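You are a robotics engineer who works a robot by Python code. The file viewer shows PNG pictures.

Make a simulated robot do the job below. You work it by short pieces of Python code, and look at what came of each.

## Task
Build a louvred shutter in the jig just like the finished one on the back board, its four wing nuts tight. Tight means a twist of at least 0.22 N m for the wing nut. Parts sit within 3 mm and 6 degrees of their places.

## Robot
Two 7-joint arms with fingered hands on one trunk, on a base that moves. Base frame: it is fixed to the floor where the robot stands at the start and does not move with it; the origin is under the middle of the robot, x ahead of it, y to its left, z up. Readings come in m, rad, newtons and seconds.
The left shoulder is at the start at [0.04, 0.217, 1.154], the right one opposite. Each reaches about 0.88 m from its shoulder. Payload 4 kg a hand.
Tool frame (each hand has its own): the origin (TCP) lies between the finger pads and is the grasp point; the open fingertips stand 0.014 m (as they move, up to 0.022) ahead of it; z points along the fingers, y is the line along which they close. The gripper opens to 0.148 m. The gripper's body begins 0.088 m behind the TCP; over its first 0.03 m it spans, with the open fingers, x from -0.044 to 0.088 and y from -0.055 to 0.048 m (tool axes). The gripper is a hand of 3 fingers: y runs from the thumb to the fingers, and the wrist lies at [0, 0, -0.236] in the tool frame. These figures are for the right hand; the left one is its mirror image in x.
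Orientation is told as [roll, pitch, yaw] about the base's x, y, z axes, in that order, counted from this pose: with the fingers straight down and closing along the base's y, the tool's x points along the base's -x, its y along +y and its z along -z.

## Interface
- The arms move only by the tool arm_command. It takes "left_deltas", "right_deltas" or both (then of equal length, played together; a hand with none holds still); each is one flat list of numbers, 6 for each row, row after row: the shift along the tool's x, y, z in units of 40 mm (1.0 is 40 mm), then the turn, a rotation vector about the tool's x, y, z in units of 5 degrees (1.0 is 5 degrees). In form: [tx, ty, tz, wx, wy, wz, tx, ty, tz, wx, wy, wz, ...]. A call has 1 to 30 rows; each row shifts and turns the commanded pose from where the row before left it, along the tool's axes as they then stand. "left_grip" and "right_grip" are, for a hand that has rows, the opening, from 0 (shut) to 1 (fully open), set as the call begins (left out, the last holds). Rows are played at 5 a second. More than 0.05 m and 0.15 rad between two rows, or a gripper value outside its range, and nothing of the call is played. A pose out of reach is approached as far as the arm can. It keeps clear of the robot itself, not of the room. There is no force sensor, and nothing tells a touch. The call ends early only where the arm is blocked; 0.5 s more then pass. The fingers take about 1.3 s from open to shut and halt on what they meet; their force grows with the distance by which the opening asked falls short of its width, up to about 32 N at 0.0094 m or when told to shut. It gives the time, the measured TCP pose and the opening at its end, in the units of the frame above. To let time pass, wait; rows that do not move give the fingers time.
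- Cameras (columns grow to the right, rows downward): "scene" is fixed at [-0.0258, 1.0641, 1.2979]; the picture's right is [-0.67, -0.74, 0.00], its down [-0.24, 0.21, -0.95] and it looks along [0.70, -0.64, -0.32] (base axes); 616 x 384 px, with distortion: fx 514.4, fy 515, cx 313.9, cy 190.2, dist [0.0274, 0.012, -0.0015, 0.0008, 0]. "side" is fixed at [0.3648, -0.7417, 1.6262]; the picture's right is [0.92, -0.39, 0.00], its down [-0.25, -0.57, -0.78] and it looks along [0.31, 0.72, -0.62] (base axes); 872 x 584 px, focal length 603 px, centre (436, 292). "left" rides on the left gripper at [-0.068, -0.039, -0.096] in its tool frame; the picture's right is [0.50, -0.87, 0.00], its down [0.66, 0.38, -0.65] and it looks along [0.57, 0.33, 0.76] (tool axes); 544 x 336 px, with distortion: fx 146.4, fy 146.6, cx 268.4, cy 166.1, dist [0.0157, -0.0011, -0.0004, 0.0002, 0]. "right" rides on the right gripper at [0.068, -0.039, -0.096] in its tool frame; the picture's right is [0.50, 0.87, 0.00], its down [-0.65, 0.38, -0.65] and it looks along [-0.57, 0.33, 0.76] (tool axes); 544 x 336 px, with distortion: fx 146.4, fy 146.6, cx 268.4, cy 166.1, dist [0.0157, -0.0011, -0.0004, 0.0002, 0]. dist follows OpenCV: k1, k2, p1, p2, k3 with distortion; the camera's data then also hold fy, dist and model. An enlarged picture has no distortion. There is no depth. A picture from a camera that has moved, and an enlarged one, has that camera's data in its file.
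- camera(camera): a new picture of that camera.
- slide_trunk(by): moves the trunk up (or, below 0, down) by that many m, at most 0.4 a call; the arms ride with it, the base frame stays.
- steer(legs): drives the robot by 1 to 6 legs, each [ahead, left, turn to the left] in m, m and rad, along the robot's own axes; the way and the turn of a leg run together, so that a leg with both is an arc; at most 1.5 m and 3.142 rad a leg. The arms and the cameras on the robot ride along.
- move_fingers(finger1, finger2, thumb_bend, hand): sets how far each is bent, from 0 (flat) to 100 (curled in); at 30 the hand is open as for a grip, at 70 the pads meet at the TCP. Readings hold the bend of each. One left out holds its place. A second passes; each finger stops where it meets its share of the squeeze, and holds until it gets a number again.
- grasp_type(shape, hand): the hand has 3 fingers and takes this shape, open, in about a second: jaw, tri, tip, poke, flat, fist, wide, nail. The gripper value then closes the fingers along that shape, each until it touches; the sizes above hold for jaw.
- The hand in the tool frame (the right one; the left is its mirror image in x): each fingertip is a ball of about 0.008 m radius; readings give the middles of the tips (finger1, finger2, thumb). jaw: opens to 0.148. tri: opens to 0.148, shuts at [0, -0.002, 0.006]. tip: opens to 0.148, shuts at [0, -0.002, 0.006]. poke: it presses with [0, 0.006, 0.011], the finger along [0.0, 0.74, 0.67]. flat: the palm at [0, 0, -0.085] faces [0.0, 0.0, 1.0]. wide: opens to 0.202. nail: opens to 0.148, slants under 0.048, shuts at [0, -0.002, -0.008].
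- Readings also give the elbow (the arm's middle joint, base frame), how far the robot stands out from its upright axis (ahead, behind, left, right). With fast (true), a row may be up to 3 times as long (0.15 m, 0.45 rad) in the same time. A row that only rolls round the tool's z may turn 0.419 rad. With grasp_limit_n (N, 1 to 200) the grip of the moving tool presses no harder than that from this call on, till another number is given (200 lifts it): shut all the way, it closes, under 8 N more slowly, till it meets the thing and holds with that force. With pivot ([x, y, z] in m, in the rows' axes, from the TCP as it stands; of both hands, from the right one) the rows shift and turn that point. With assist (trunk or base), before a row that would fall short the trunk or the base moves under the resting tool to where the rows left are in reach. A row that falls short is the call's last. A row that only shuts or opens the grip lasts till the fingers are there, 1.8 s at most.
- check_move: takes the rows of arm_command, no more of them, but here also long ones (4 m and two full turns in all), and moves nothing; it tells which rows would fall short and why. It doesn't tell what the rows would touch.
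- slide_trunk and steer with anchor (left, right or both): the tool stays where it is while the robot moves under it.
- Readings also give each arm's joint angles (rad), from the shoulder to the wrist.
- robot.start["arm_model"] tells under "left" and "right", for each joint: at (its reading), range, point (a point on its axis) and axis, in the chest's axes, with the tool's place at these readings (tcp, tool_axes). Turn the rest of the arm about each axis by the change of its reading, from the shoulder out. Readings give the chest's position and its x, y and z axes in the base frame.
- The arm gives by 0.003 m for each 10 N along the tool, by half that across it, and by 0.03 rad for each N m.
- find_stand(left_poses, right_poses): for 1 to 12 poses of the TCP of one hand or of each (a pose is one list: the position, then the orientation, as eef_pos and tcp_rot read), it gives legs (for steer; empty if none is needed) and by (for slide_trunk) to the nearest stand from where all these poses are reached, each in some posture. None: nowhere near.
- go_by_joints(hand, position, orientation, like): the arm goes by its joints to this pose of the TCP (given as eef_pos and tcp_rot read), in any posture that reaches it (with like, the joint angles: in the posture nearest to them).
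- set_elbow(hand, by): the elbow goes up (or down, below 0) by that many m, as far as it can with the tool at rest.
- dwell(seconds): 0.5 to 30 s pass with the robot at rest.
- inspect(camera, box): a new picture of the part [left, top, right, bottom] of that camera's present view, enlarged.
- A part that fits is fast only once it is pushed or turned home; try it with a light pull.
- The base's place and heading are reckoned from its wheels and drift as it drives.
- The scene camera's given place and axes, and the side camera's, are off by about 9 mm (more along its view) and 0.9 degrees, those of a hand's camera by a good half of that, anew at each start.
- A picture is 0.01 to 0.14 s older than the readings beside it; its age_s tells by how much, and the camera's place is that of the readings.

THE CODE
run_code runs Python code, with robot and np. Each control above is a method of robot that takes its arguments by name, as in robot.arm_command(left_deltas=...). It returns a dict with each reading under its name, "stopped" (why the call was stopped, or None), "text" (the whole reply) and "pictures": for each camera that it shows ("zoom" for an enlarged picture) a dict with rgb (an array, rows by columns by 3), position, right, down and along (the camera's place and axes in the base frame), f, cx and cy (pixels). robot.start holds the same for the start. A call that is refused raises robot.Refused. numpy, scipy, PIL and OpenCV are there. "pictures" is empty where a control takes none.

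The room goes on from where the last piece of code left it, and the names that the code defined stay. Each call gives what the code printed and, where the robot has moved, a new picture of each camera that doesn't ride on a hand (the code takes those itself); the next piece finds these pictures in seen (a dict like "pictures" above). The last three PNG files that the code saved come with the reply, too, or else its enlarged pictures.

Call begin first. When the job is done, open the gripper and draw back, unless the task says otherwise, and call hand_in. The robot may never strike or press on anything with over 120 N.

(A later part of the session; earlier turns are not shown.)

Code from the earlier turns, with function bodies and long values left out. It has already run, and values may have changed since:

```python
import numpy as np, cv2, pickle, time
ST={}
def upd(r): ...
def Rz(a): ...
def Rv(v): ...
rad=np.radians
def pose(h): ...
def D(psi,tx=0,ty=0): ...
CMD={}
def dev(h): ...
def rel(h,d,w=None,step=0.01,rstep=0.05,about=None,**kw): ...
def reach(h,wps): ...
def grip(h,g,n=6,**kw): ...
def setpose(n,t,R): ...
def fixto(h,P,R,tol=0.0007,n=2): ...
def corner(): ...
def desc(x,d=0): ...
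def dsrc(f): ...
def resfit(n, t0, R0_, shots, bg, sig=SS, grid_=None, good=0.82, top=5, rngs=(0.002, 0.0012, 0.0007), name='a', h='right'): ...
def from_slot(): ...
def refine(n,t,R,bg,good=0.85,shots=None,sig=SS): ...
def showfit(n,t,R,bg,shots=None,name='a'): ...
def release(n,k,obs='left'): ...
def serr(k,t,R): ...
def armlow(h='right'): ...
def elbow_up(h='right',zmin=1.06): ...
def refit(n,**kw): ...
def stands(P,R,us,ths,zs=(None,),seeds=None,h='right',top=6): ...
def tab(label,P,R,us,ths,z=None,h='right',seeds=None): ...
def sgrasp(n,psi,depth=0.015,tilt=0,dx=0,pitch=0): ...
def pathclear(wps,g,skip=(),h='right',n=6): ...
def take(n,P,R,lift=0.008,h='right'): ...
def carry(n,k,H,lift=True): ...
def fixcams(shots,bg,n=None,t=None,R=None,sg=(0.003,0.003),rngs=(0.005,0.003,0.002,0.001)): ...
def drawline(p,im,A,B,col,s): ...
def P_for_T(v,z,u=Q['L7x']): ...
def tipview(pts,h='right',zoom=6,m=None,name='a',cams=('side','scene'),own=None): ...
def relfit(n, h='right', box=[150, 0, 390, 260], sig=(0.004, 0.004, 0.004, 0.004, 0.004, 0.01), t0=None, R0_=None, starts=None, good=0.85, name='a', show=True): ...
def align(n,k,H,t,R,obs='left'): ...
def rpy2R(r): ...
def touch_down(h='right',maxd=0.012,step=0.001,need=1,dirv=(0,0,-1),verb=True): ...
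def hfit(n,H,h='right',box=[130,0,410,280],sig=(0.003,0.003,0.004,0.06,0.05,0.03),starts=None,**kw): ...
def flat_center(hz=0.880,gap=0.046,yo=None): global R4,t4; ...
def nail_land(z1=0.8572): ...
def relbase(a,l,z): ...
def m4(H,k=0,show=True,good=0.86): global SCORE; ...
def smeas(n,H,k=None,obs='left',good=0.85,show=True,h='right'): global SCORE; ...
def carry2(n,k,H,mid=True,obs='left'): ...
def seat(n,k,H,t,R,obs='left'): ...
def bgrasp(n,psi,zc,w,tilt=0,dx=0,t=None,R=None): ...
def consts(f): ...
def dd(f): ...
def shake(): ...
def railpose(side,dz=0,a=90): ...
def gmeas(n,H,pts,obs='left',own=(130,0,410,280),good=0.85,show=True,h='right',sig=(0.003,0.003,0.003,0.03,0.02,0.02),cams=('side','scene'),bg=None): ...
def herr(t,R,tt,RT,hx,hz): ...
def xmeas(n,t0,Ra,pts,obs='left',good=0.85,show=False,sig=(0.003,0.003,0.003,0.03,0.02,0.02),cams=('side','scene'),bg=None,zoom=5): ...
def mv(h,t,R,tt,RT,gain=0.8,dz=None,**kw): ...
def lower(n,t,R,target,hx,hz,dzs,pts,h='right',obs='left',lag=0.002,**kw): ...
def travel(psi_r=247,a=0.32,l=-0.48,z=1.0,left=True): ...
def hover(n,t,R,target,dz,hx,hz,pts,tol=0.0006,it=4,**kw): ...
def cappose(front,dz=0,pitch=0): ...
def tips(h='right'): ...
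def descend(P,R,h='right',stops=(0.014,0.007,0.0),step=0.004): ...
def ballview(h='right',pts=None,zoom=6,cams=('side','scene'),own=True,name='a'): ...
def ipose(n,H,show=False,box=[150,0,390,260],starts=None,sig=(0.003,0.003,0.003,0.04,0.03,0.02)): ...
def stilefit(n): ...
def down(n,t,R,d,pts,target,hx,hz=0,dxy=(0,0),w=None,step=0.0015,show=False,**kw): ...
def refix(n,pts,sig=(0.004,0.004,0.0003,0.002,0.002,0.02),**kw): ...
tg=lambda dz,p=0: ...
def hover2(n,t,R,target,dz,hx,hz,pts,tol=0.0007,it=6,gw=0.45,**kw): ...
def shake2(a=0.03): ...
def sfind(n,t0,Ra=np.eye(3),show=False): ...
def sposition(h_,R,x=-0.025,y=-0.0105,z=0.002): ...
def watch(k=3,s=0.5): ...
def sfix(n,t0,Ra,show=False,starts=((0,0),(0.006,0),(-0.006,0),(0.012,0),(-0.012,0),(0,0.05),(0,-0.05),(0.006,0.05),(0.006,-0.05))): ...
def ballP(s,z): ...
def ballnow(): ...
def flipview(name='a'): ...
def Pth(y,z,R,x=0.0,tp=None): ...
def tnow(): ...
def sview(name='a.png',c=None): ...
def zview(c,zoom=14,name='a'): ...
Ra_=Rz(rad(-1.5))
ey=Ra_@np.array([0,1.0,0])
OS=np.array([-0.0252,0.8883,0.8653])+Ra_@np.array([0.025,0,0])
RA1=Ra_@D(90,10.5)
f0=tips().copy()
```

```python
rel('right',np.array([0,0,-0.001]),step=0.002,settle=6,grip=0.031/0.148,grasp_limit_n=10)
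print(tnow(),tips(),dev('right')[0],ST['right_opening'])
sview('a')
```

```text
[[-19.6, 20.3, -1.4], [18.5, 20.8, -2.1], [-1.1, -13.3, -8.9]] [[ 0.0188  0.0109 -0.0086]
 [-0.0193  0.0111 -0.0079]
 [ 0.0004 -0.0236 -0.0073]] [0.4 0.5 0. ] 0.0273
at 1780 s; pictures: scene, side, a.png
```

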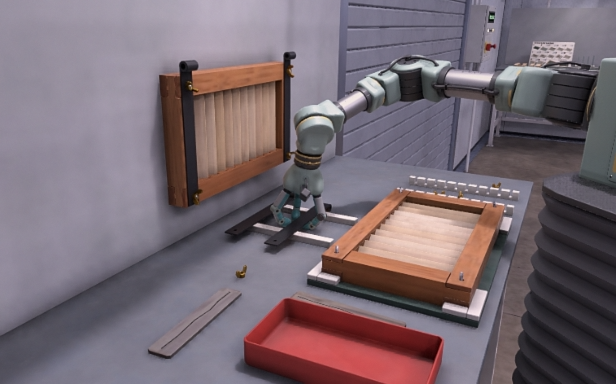

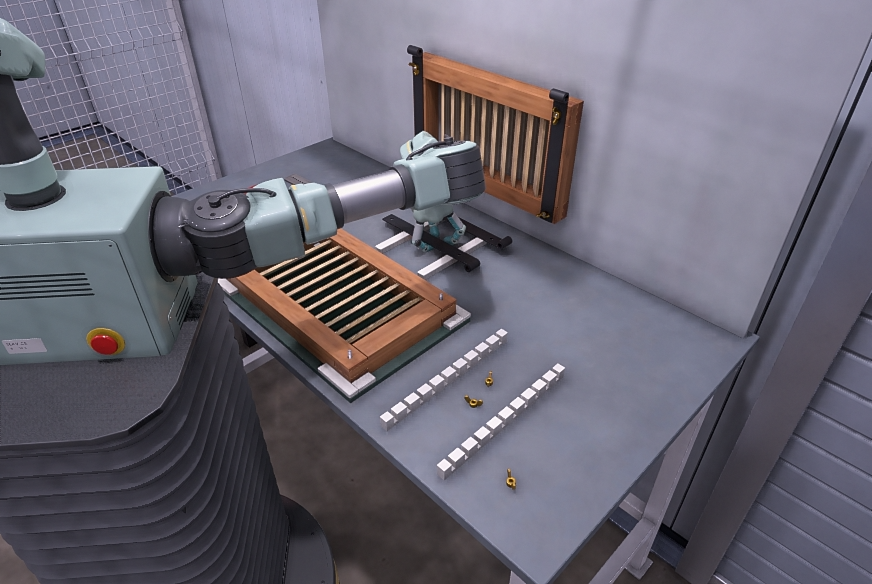

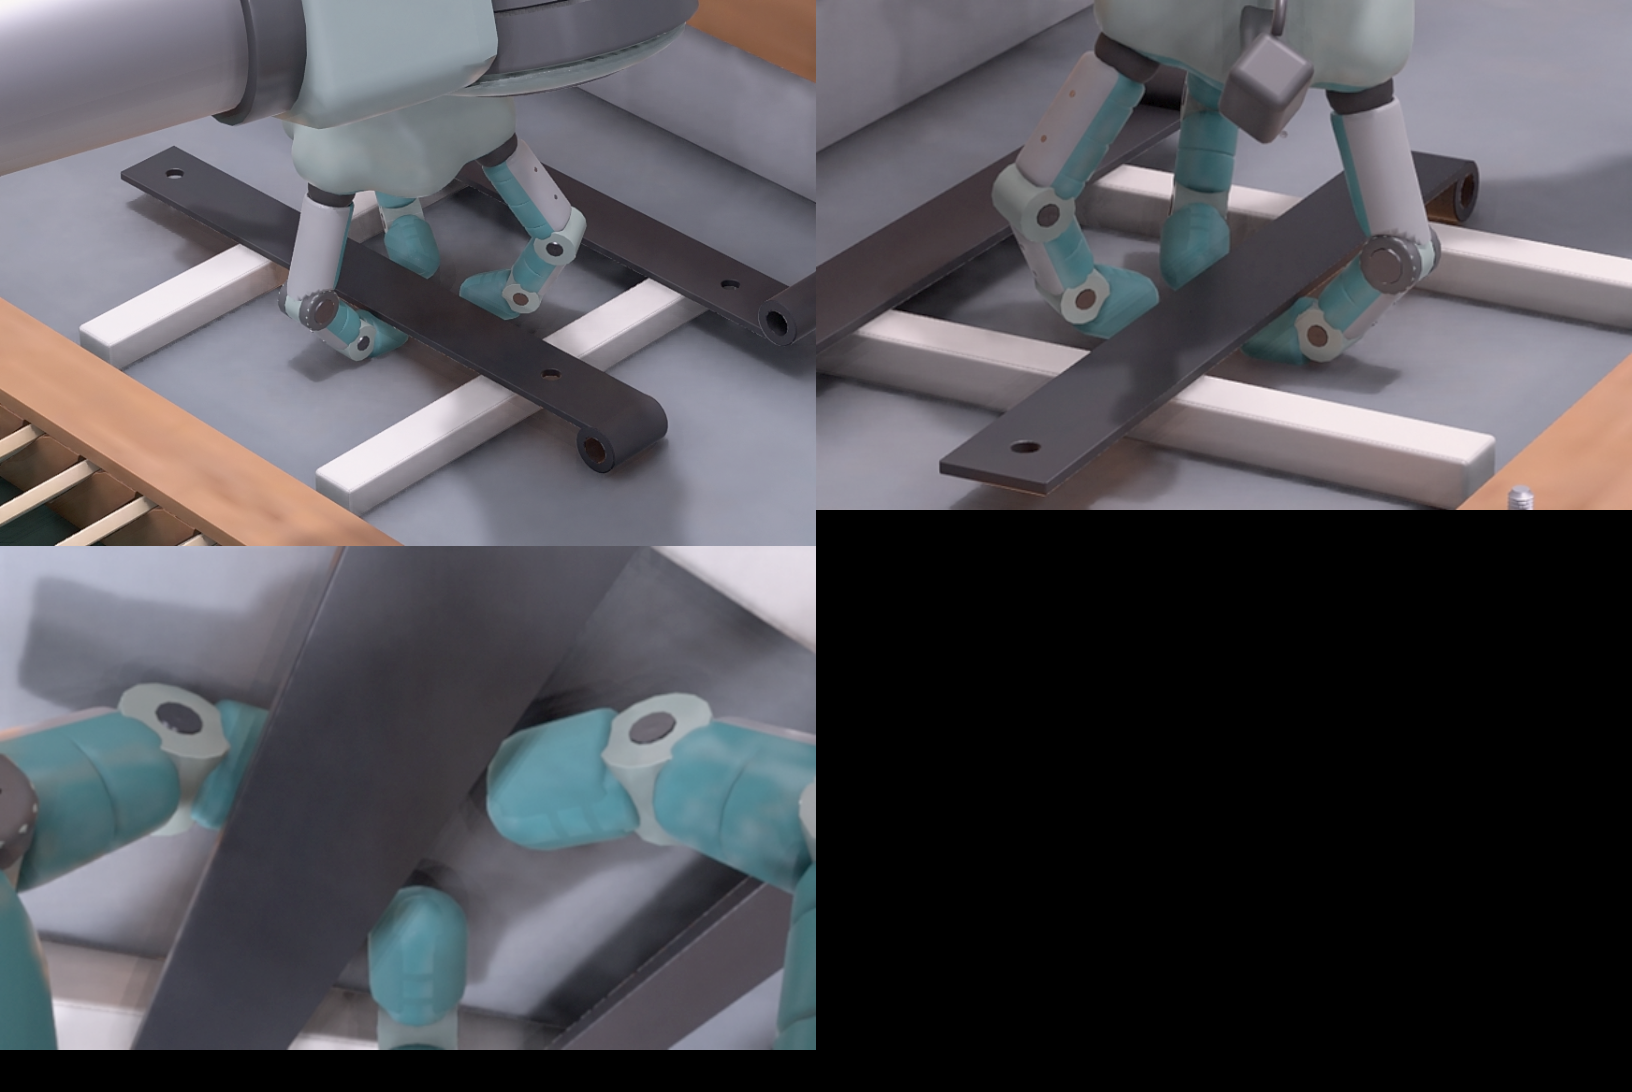

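```python
rel('right',np.array([0,0,0.008]),step=0.002,settle=2)
print(tnow(),dev('right')[0],ST['right_opening'])
sview('a')
```

```text
[[-21.4, 21.6, 8.0], [19.2, 22.0, 7.9], [-0.8, -13.0, 0.8]] [0.2 1.  1.7] 0.0301
at 1782 s; pictures: scene, side, a.png
```

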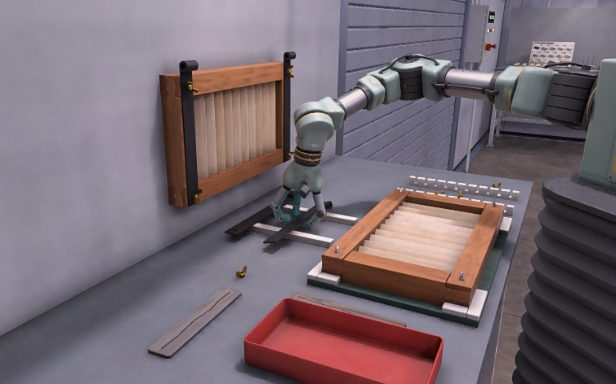

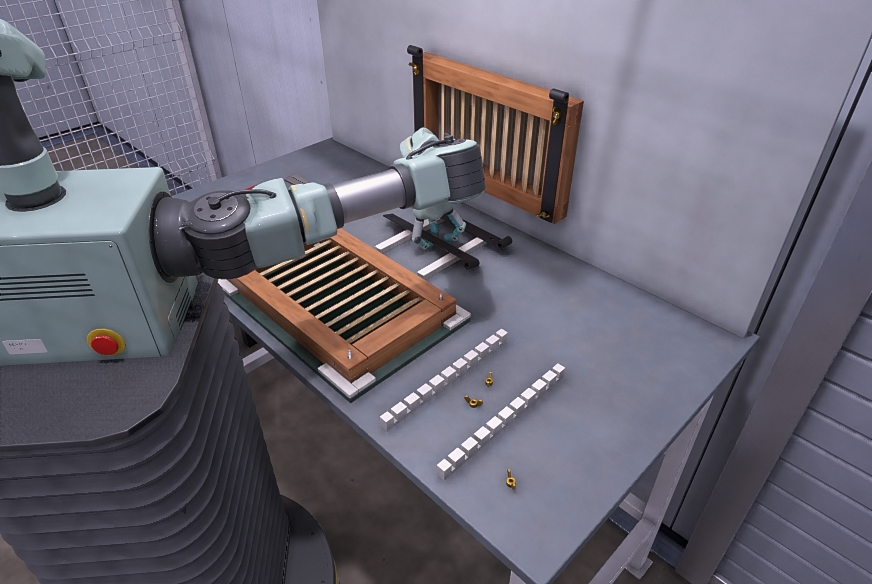

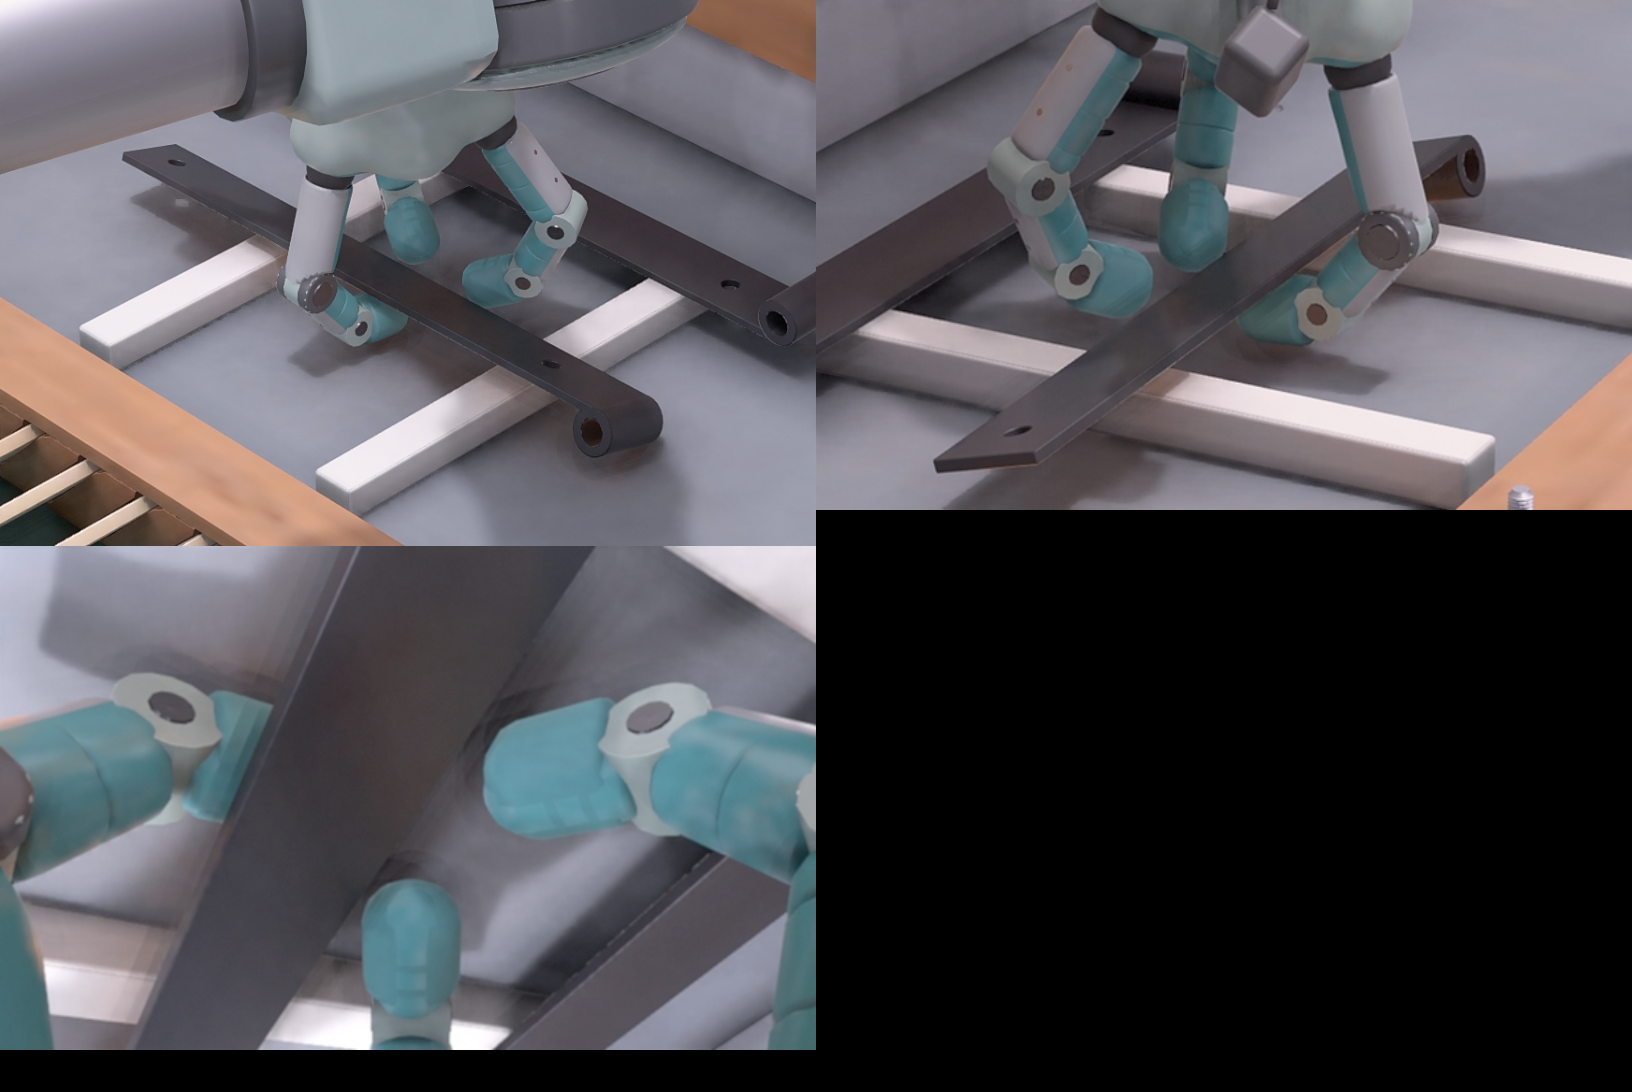

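```python
def fline():
    P,R=pose('right'); return P+R@tips()[:2].mean(0)
ex=Ra_[:,0]
grip('right',0.0245/0.148,3,grasp_limit_n=5)
print(tnow())
rel('right',[0,0,0.0],w=-ex*rad(16),about=fline(),step=0.002,rstep=0.035,settle=2)
print(tnow(),dev('right')[0],ST['right_opening'])
sview('a')
```

```text
grip 0.0242 [[0.017, 0.0102, -0.0077], [-0.0178, 0.0112, -0.0078], [0.0005, -0.0222, -0.0075]] [0.3 1.  1.7] [ 0.6 -0.1 -3.2]
[[-17.8, 20.4, 7.3], [17.0, 21.2, 7.5], [-1.5, -11.5, 1.2]]
[[-18.6, 19.8, 7.5], [16.0, 20.7, 7.2], [-1.0, -10.4, 11.3]] [-0.5  0.8  1.4] 0.024
at 1785 s; pictures: scene, side, a.png
```

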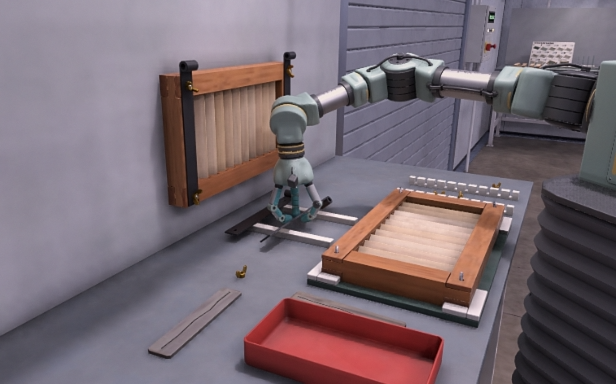

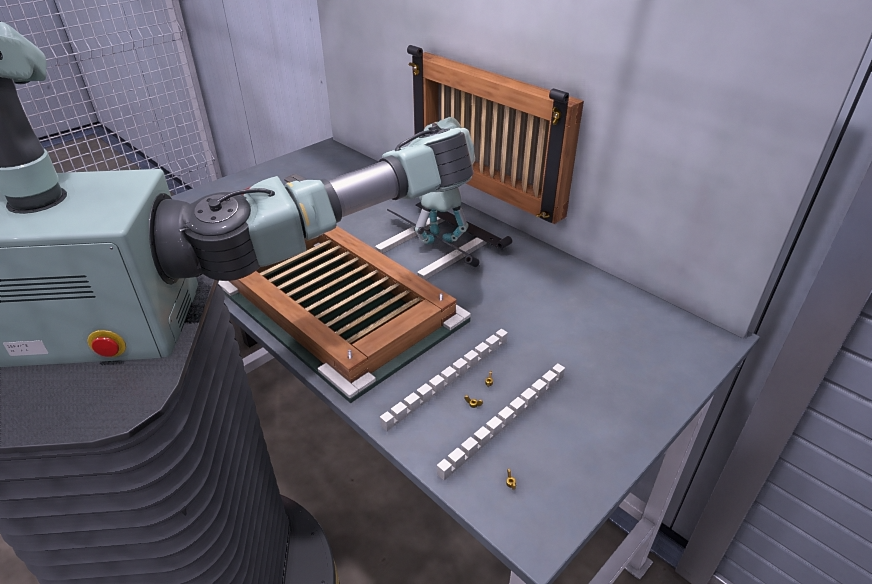

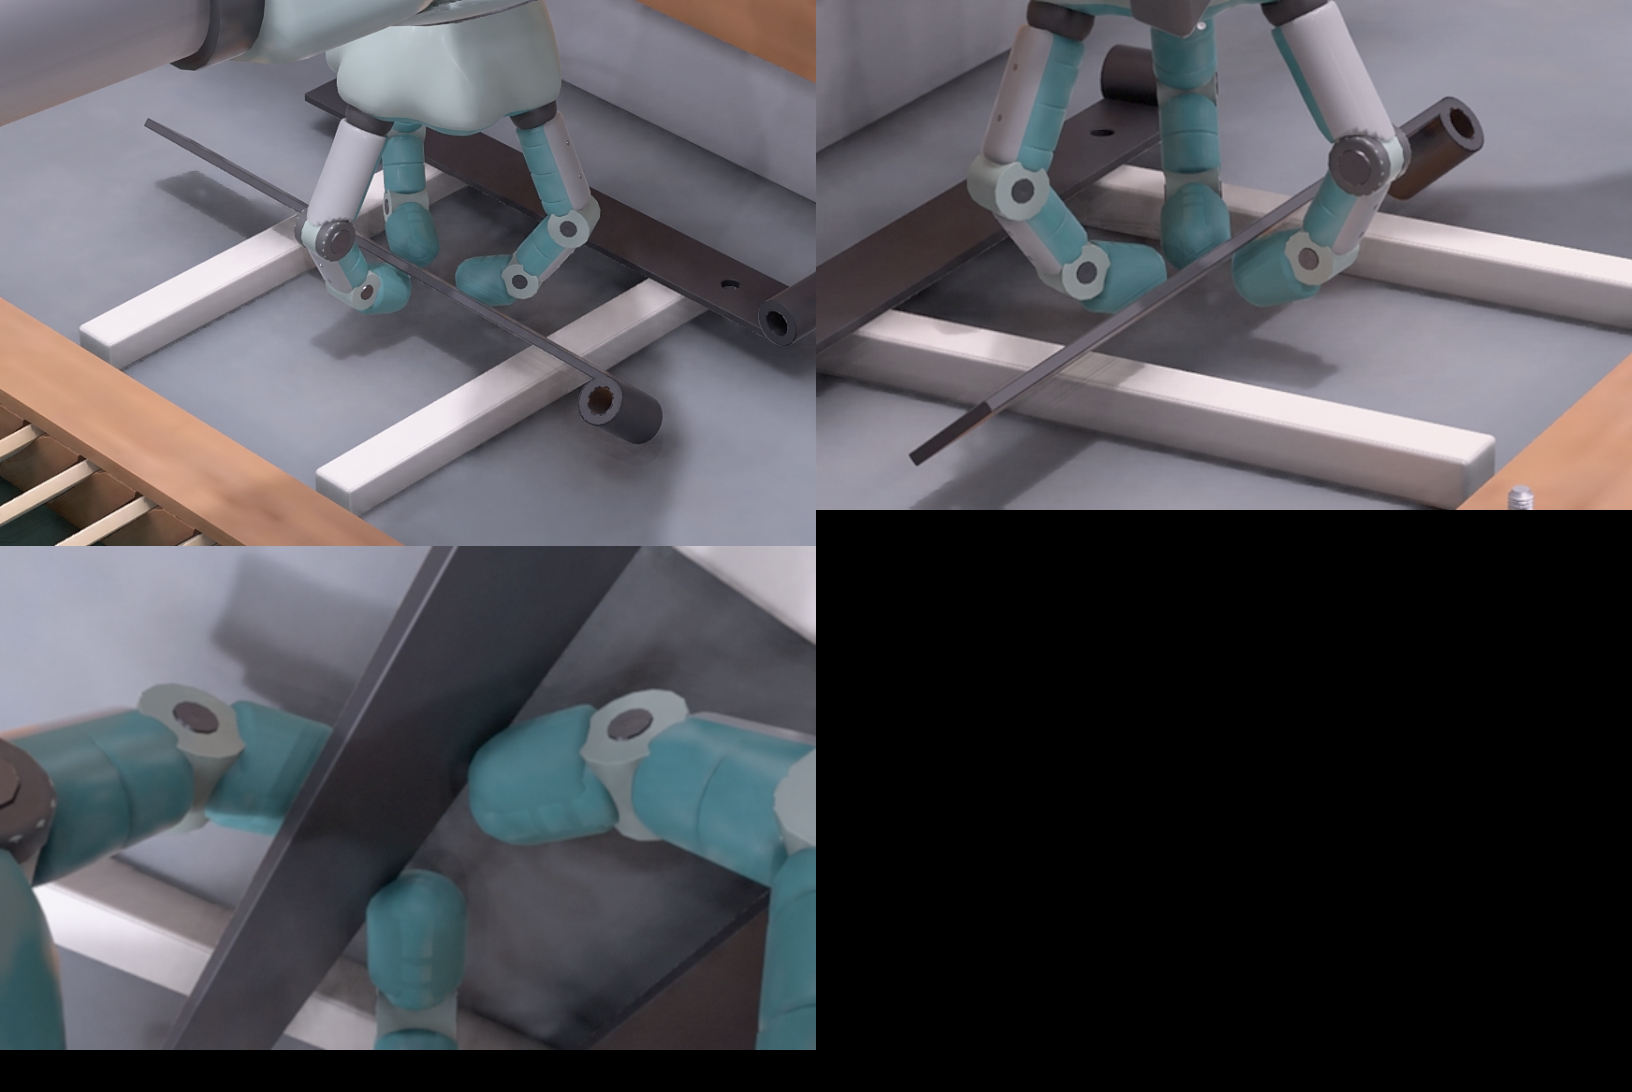

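```python
rel('right',[0,0,0.003],step=0.002,settle=4,grip=0.0155/0.148)
print(tnow(),dev('right')[0],ST['right_opening'])
sview('a')
rel('right',[0,0,0.003],step=0.002,settle=4,grip=0.008/0.148)
print(tnow(),dev('right')[0],ST['right_opening'])
sview('b')
```

```text
[[-13.2, 17.0, 11.4], [9.5, 17.5, 11.4], [-2.6, -5.9, 13.5]] [-1.1  0.3  0.9] 0.0158
[[-10.1, 17.9, 14.3], [10.5, 18.7, 13.9], [-0.1, -3.4, 15.6]] [0.8 1.5 0.3] 0.0138
at 1789 s; pictures: scene, side, a.png, b.png
```

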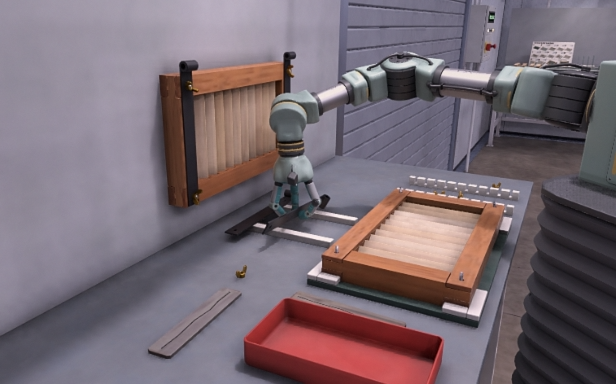

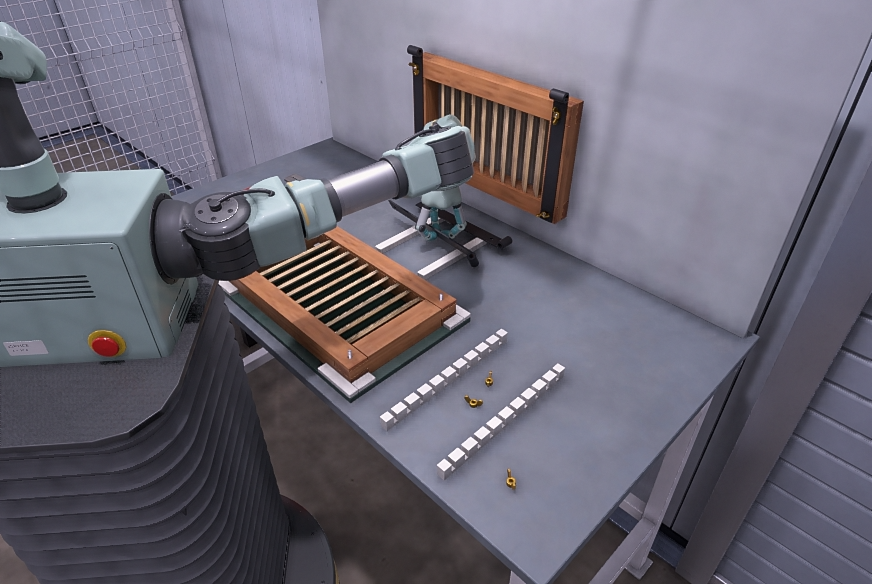

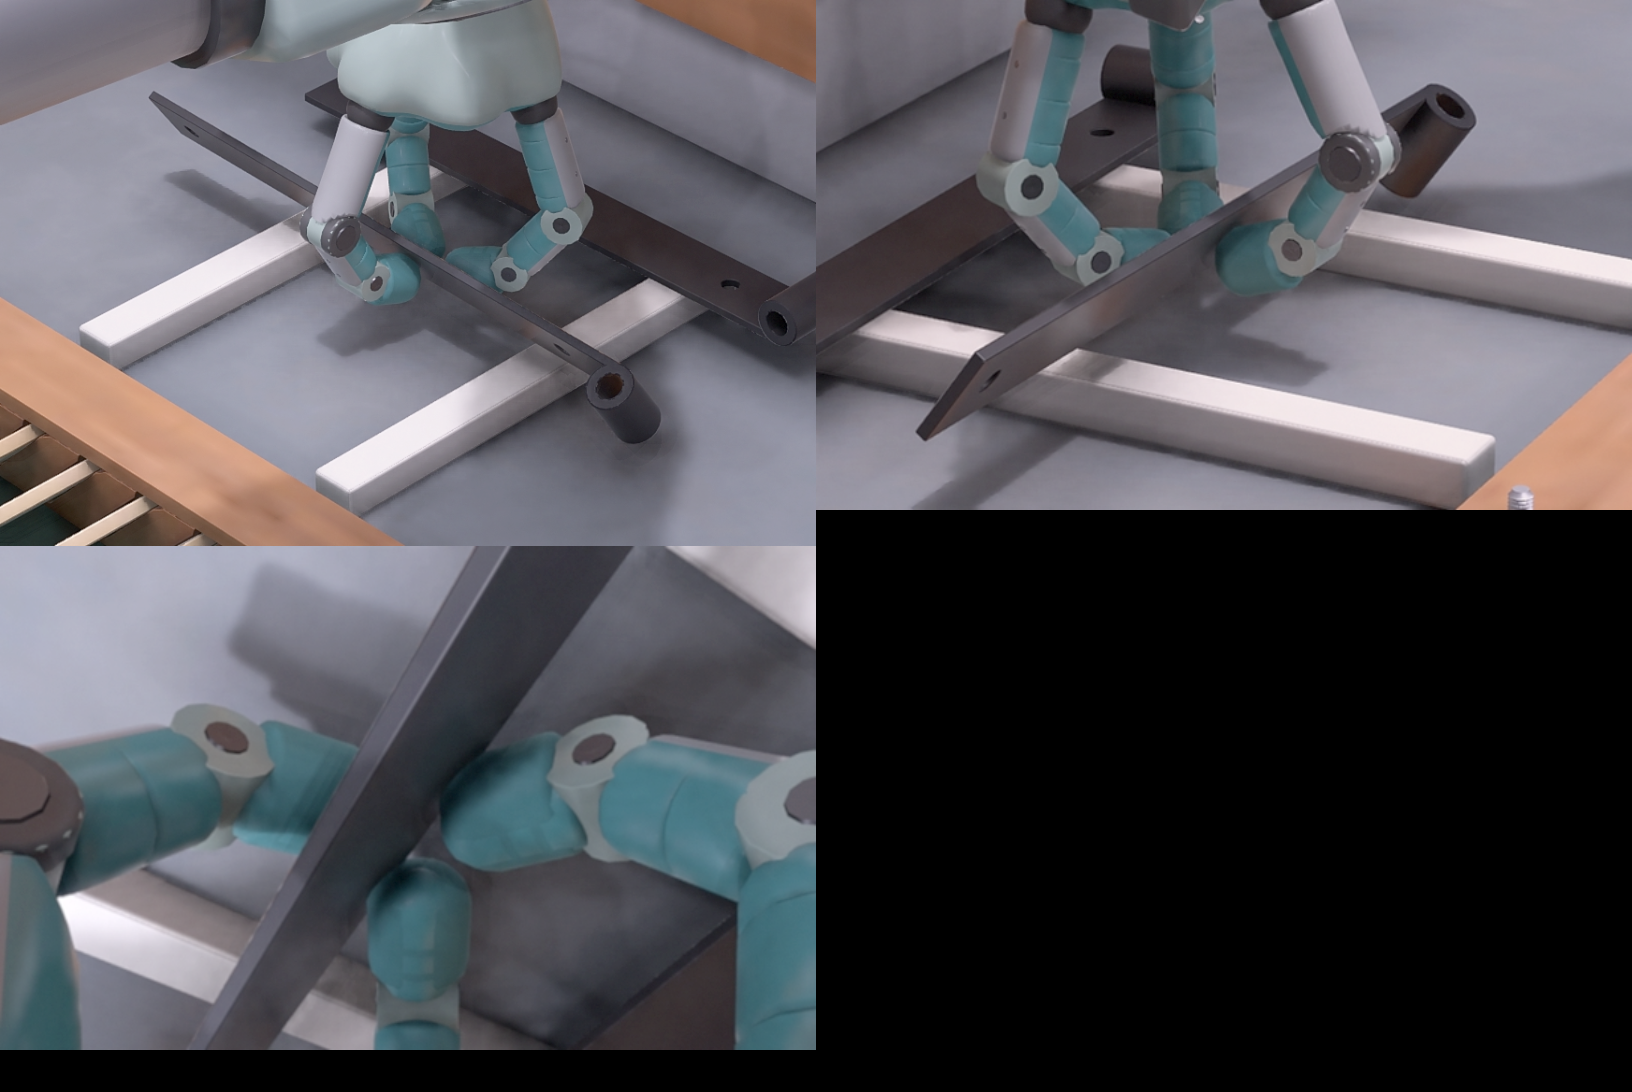

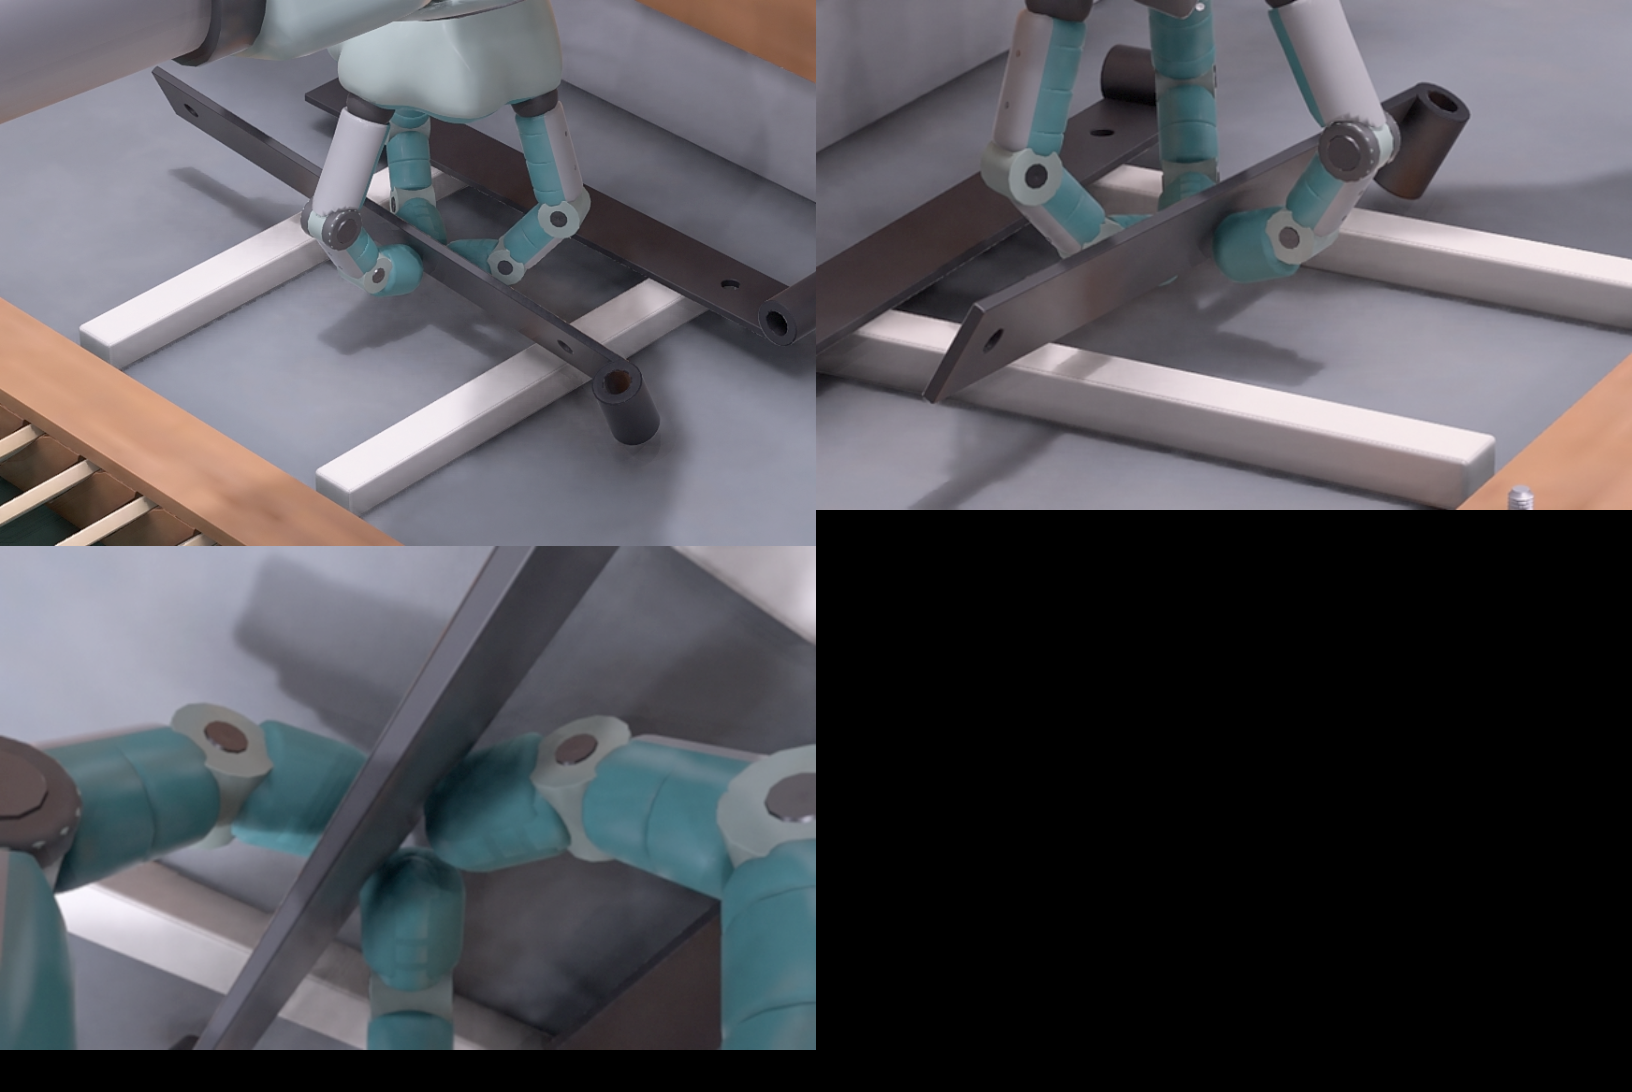

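```python
edge=OS+ey*0.010
print(reach('right',[(CMD['right'][0]-ey*0.06,CMD['right'][1]),(CMD['right'][0]-ey*0.055,Rv(-ex*rad(18))@CMD['right'][1])]))
rel('right',-ey*0.06+np.array([0,0,-0.0015]),step=0.005,settle=1)
print(tnow(),dev('right')[0],ST['right_opening'])
edge=OS+ey*(0.010-0.06)
rel('right',[0,0,0],w=-ex*rad(16),about=edge,step=0.003,rstep=0.035,settle=2)
print(tnow(),dev('right')[0],ST['right_opening'],ST['right_joint angles'])
sview('a',c=edge+[0,0,0.015])
```

```text
(True, 'every row is in reach')
[[-11.1, -43.5, 12.7], [9.3, -44.6, 12.0], [-1.1, -64.9, 14.0]] [-0.2  0.1  0.2] 0.0136
[[-9.9, -42.0, 12.5], [8.8, -40.0, 11.2], [-1.0, -57.2, 18.7]] [0.1 0.3 1.1] 0.0094 [1.733, 1.119, -2.136, 1.155, -1.59, 1.77, -2.885]
at 1794 s; pictures: scene, side, a.png
```

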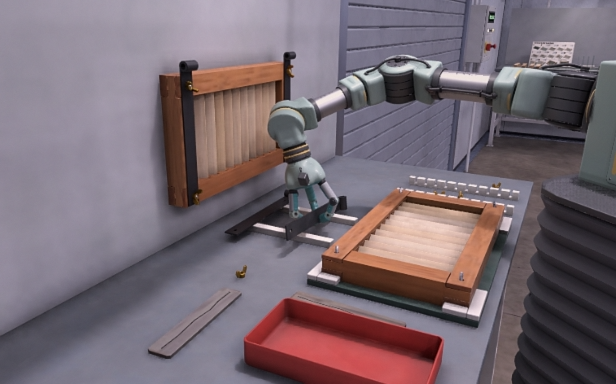

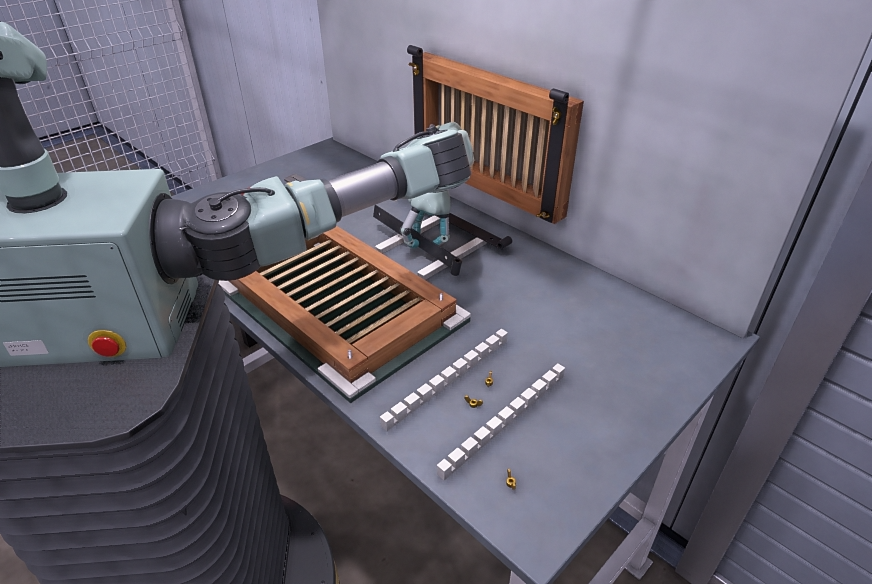

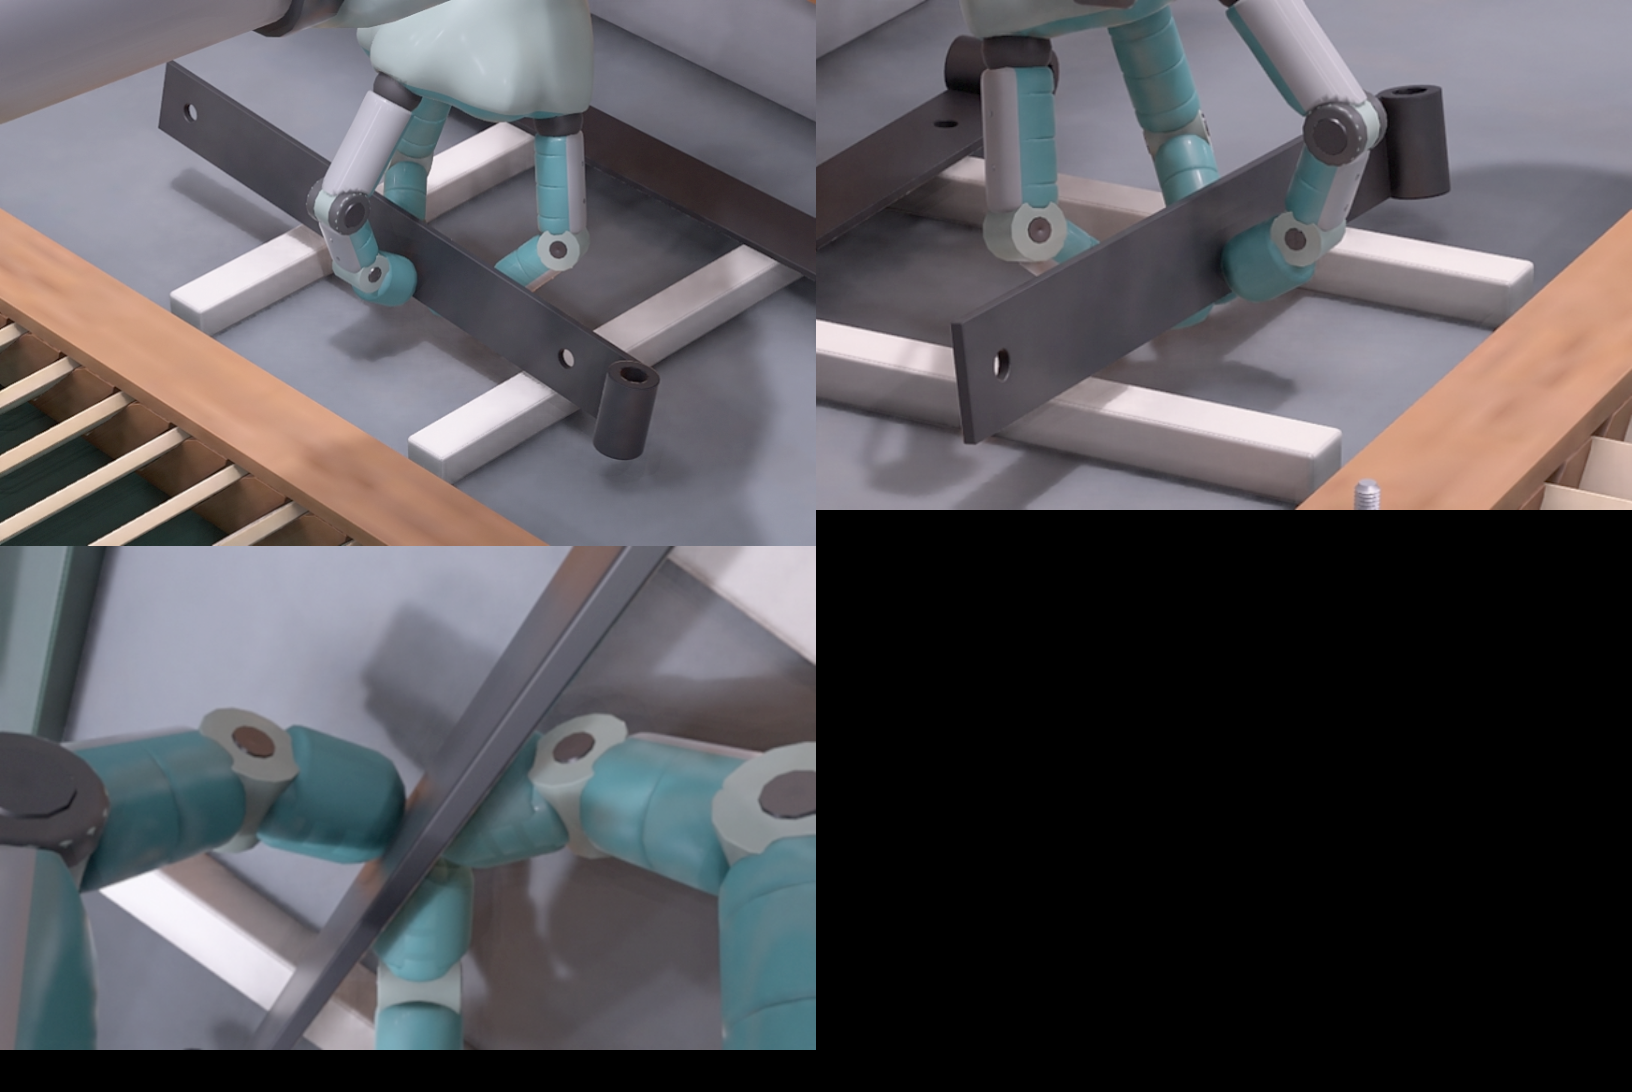

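```python
rel('right',[0,0,-0.003],step=0.002,settle=5,grip=0.0,grasp_limit_n=7)
print(tnow(),dev('right')[0],ST['right_opening'],ST['right_joint angles'],ST["right joints allow a turn about the tool's z of"])
print(reach('right',[(CMD['right'][0]+ey*0.002,Rv(-ex*rad(6))@CMD['right'][1])]))
sview('a',c=edge+[0,0,0.015])
```

```text
[[-7.2, -41.6, 8.0], [7.8, -41.6, 7.8], [-0.8, -55.7, 15.6]] [0.9 0.4 0.9] 0.0064 [1.726, 1.117, -2.135, 1.152, -1.588, 1.765, -2.889] [5.76, 0.0]
(True, 'every row is in reach')
at 1795 s; pictures: scene, side, a.png
```

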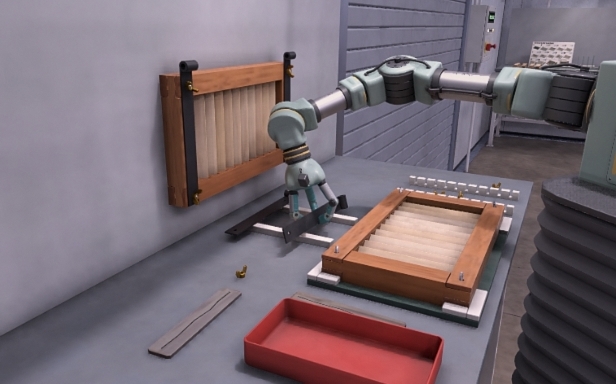

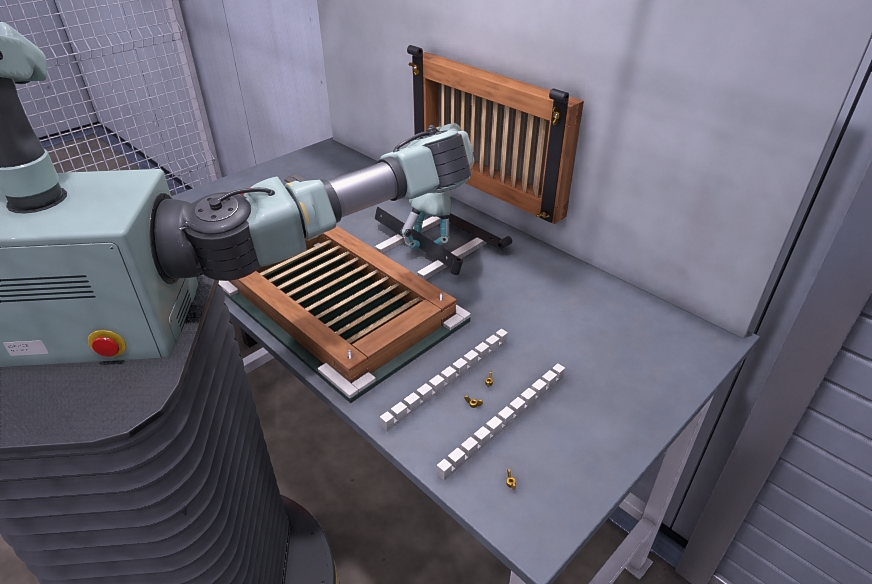

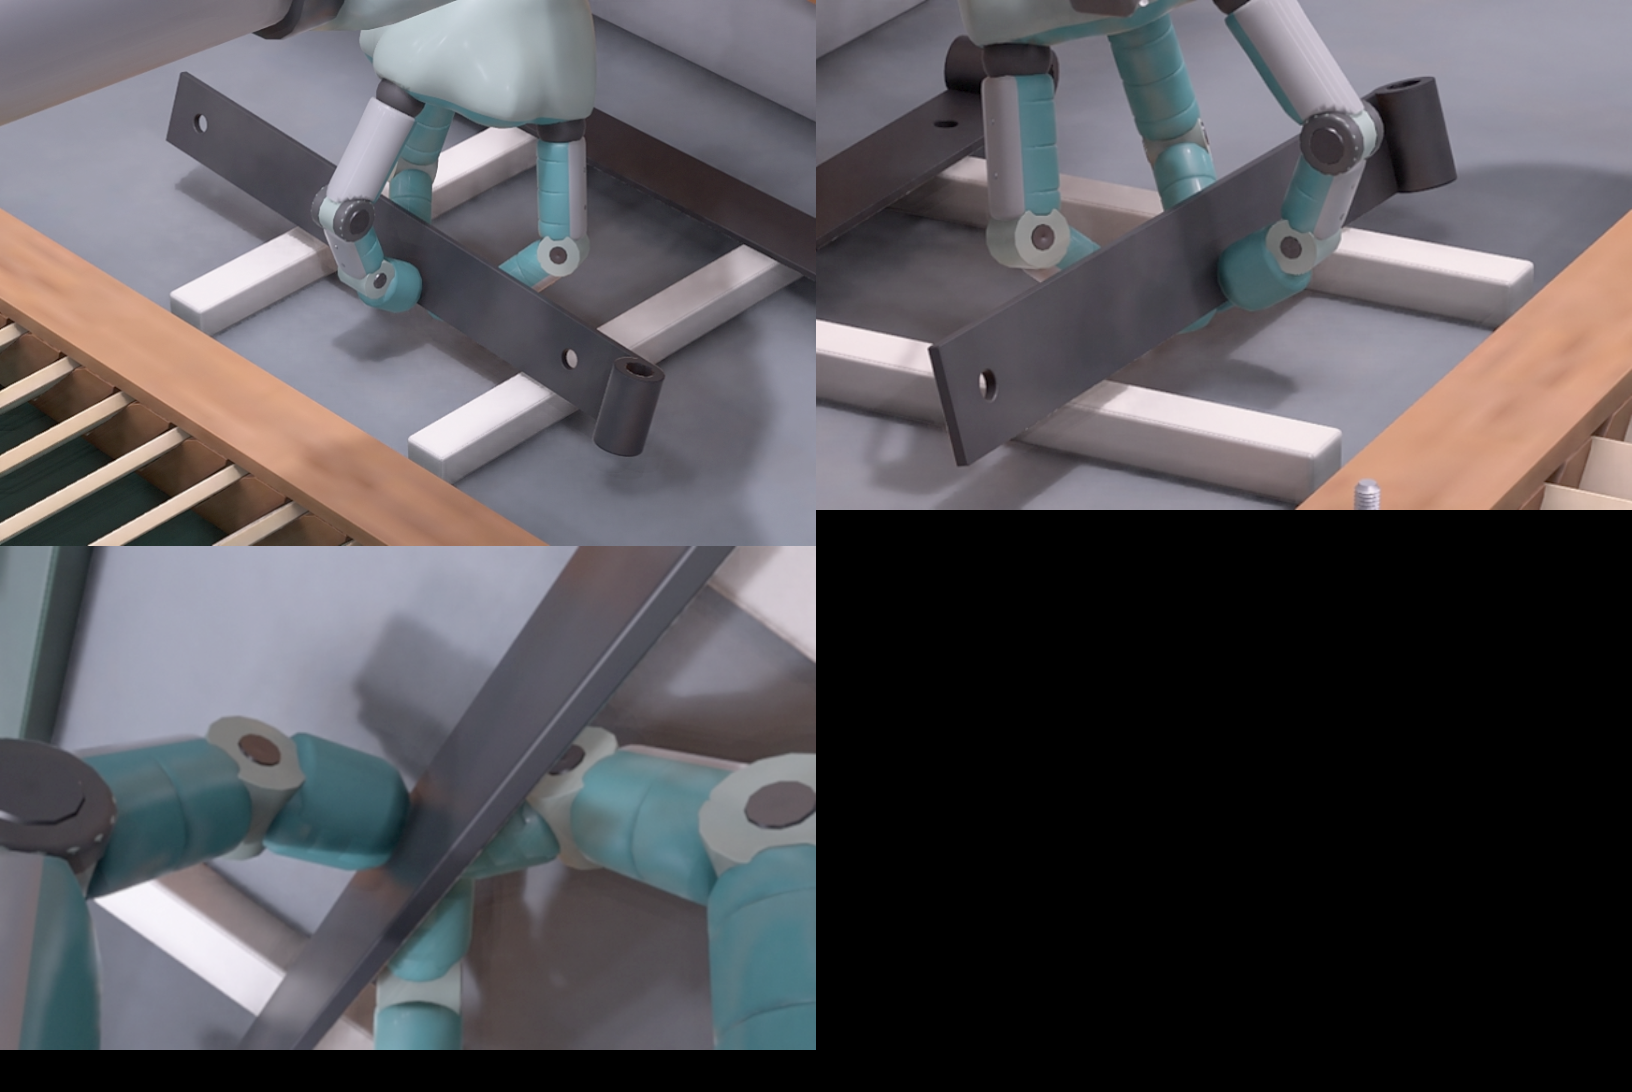

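```python
grip('right',0.016/0.148,3); print(tnow())
sview('a',c=edge+[0,0,0.015])
grip('right',0.028/0.148,3); print(tnow())
sview('b',c=edge+[0,0,0.015])
```

```text
grip 0.016 [[0.0125, 0.01, -0.0084], [-0.0131, 0.0094, -0.0096], [0.0, -0.0138, -0.0104]] [ 0.   0.5 -0.4] [ 5.  -2.3 -0.1]
[[-13.6, -38.0, 5.0], [12.0, -38.2, 6.4], [-1.2, -59.4, 15.5]]
grip 0.0244 [[0.0179, 0.0114, -0.008], [-0.0173, 0.0108, -0.0083], [-0.0007, -0.019, -0.0081]] [-0.3  0.2  1.1] [ 5.  -2.3 -0.1]
[[-19.3, -37.1, 5.6], [15.9, -37.7, 6.2], [-0.8, -65.4, 16.8]]
at 1800 s; pictures: scene, side, a.png, b.png
```

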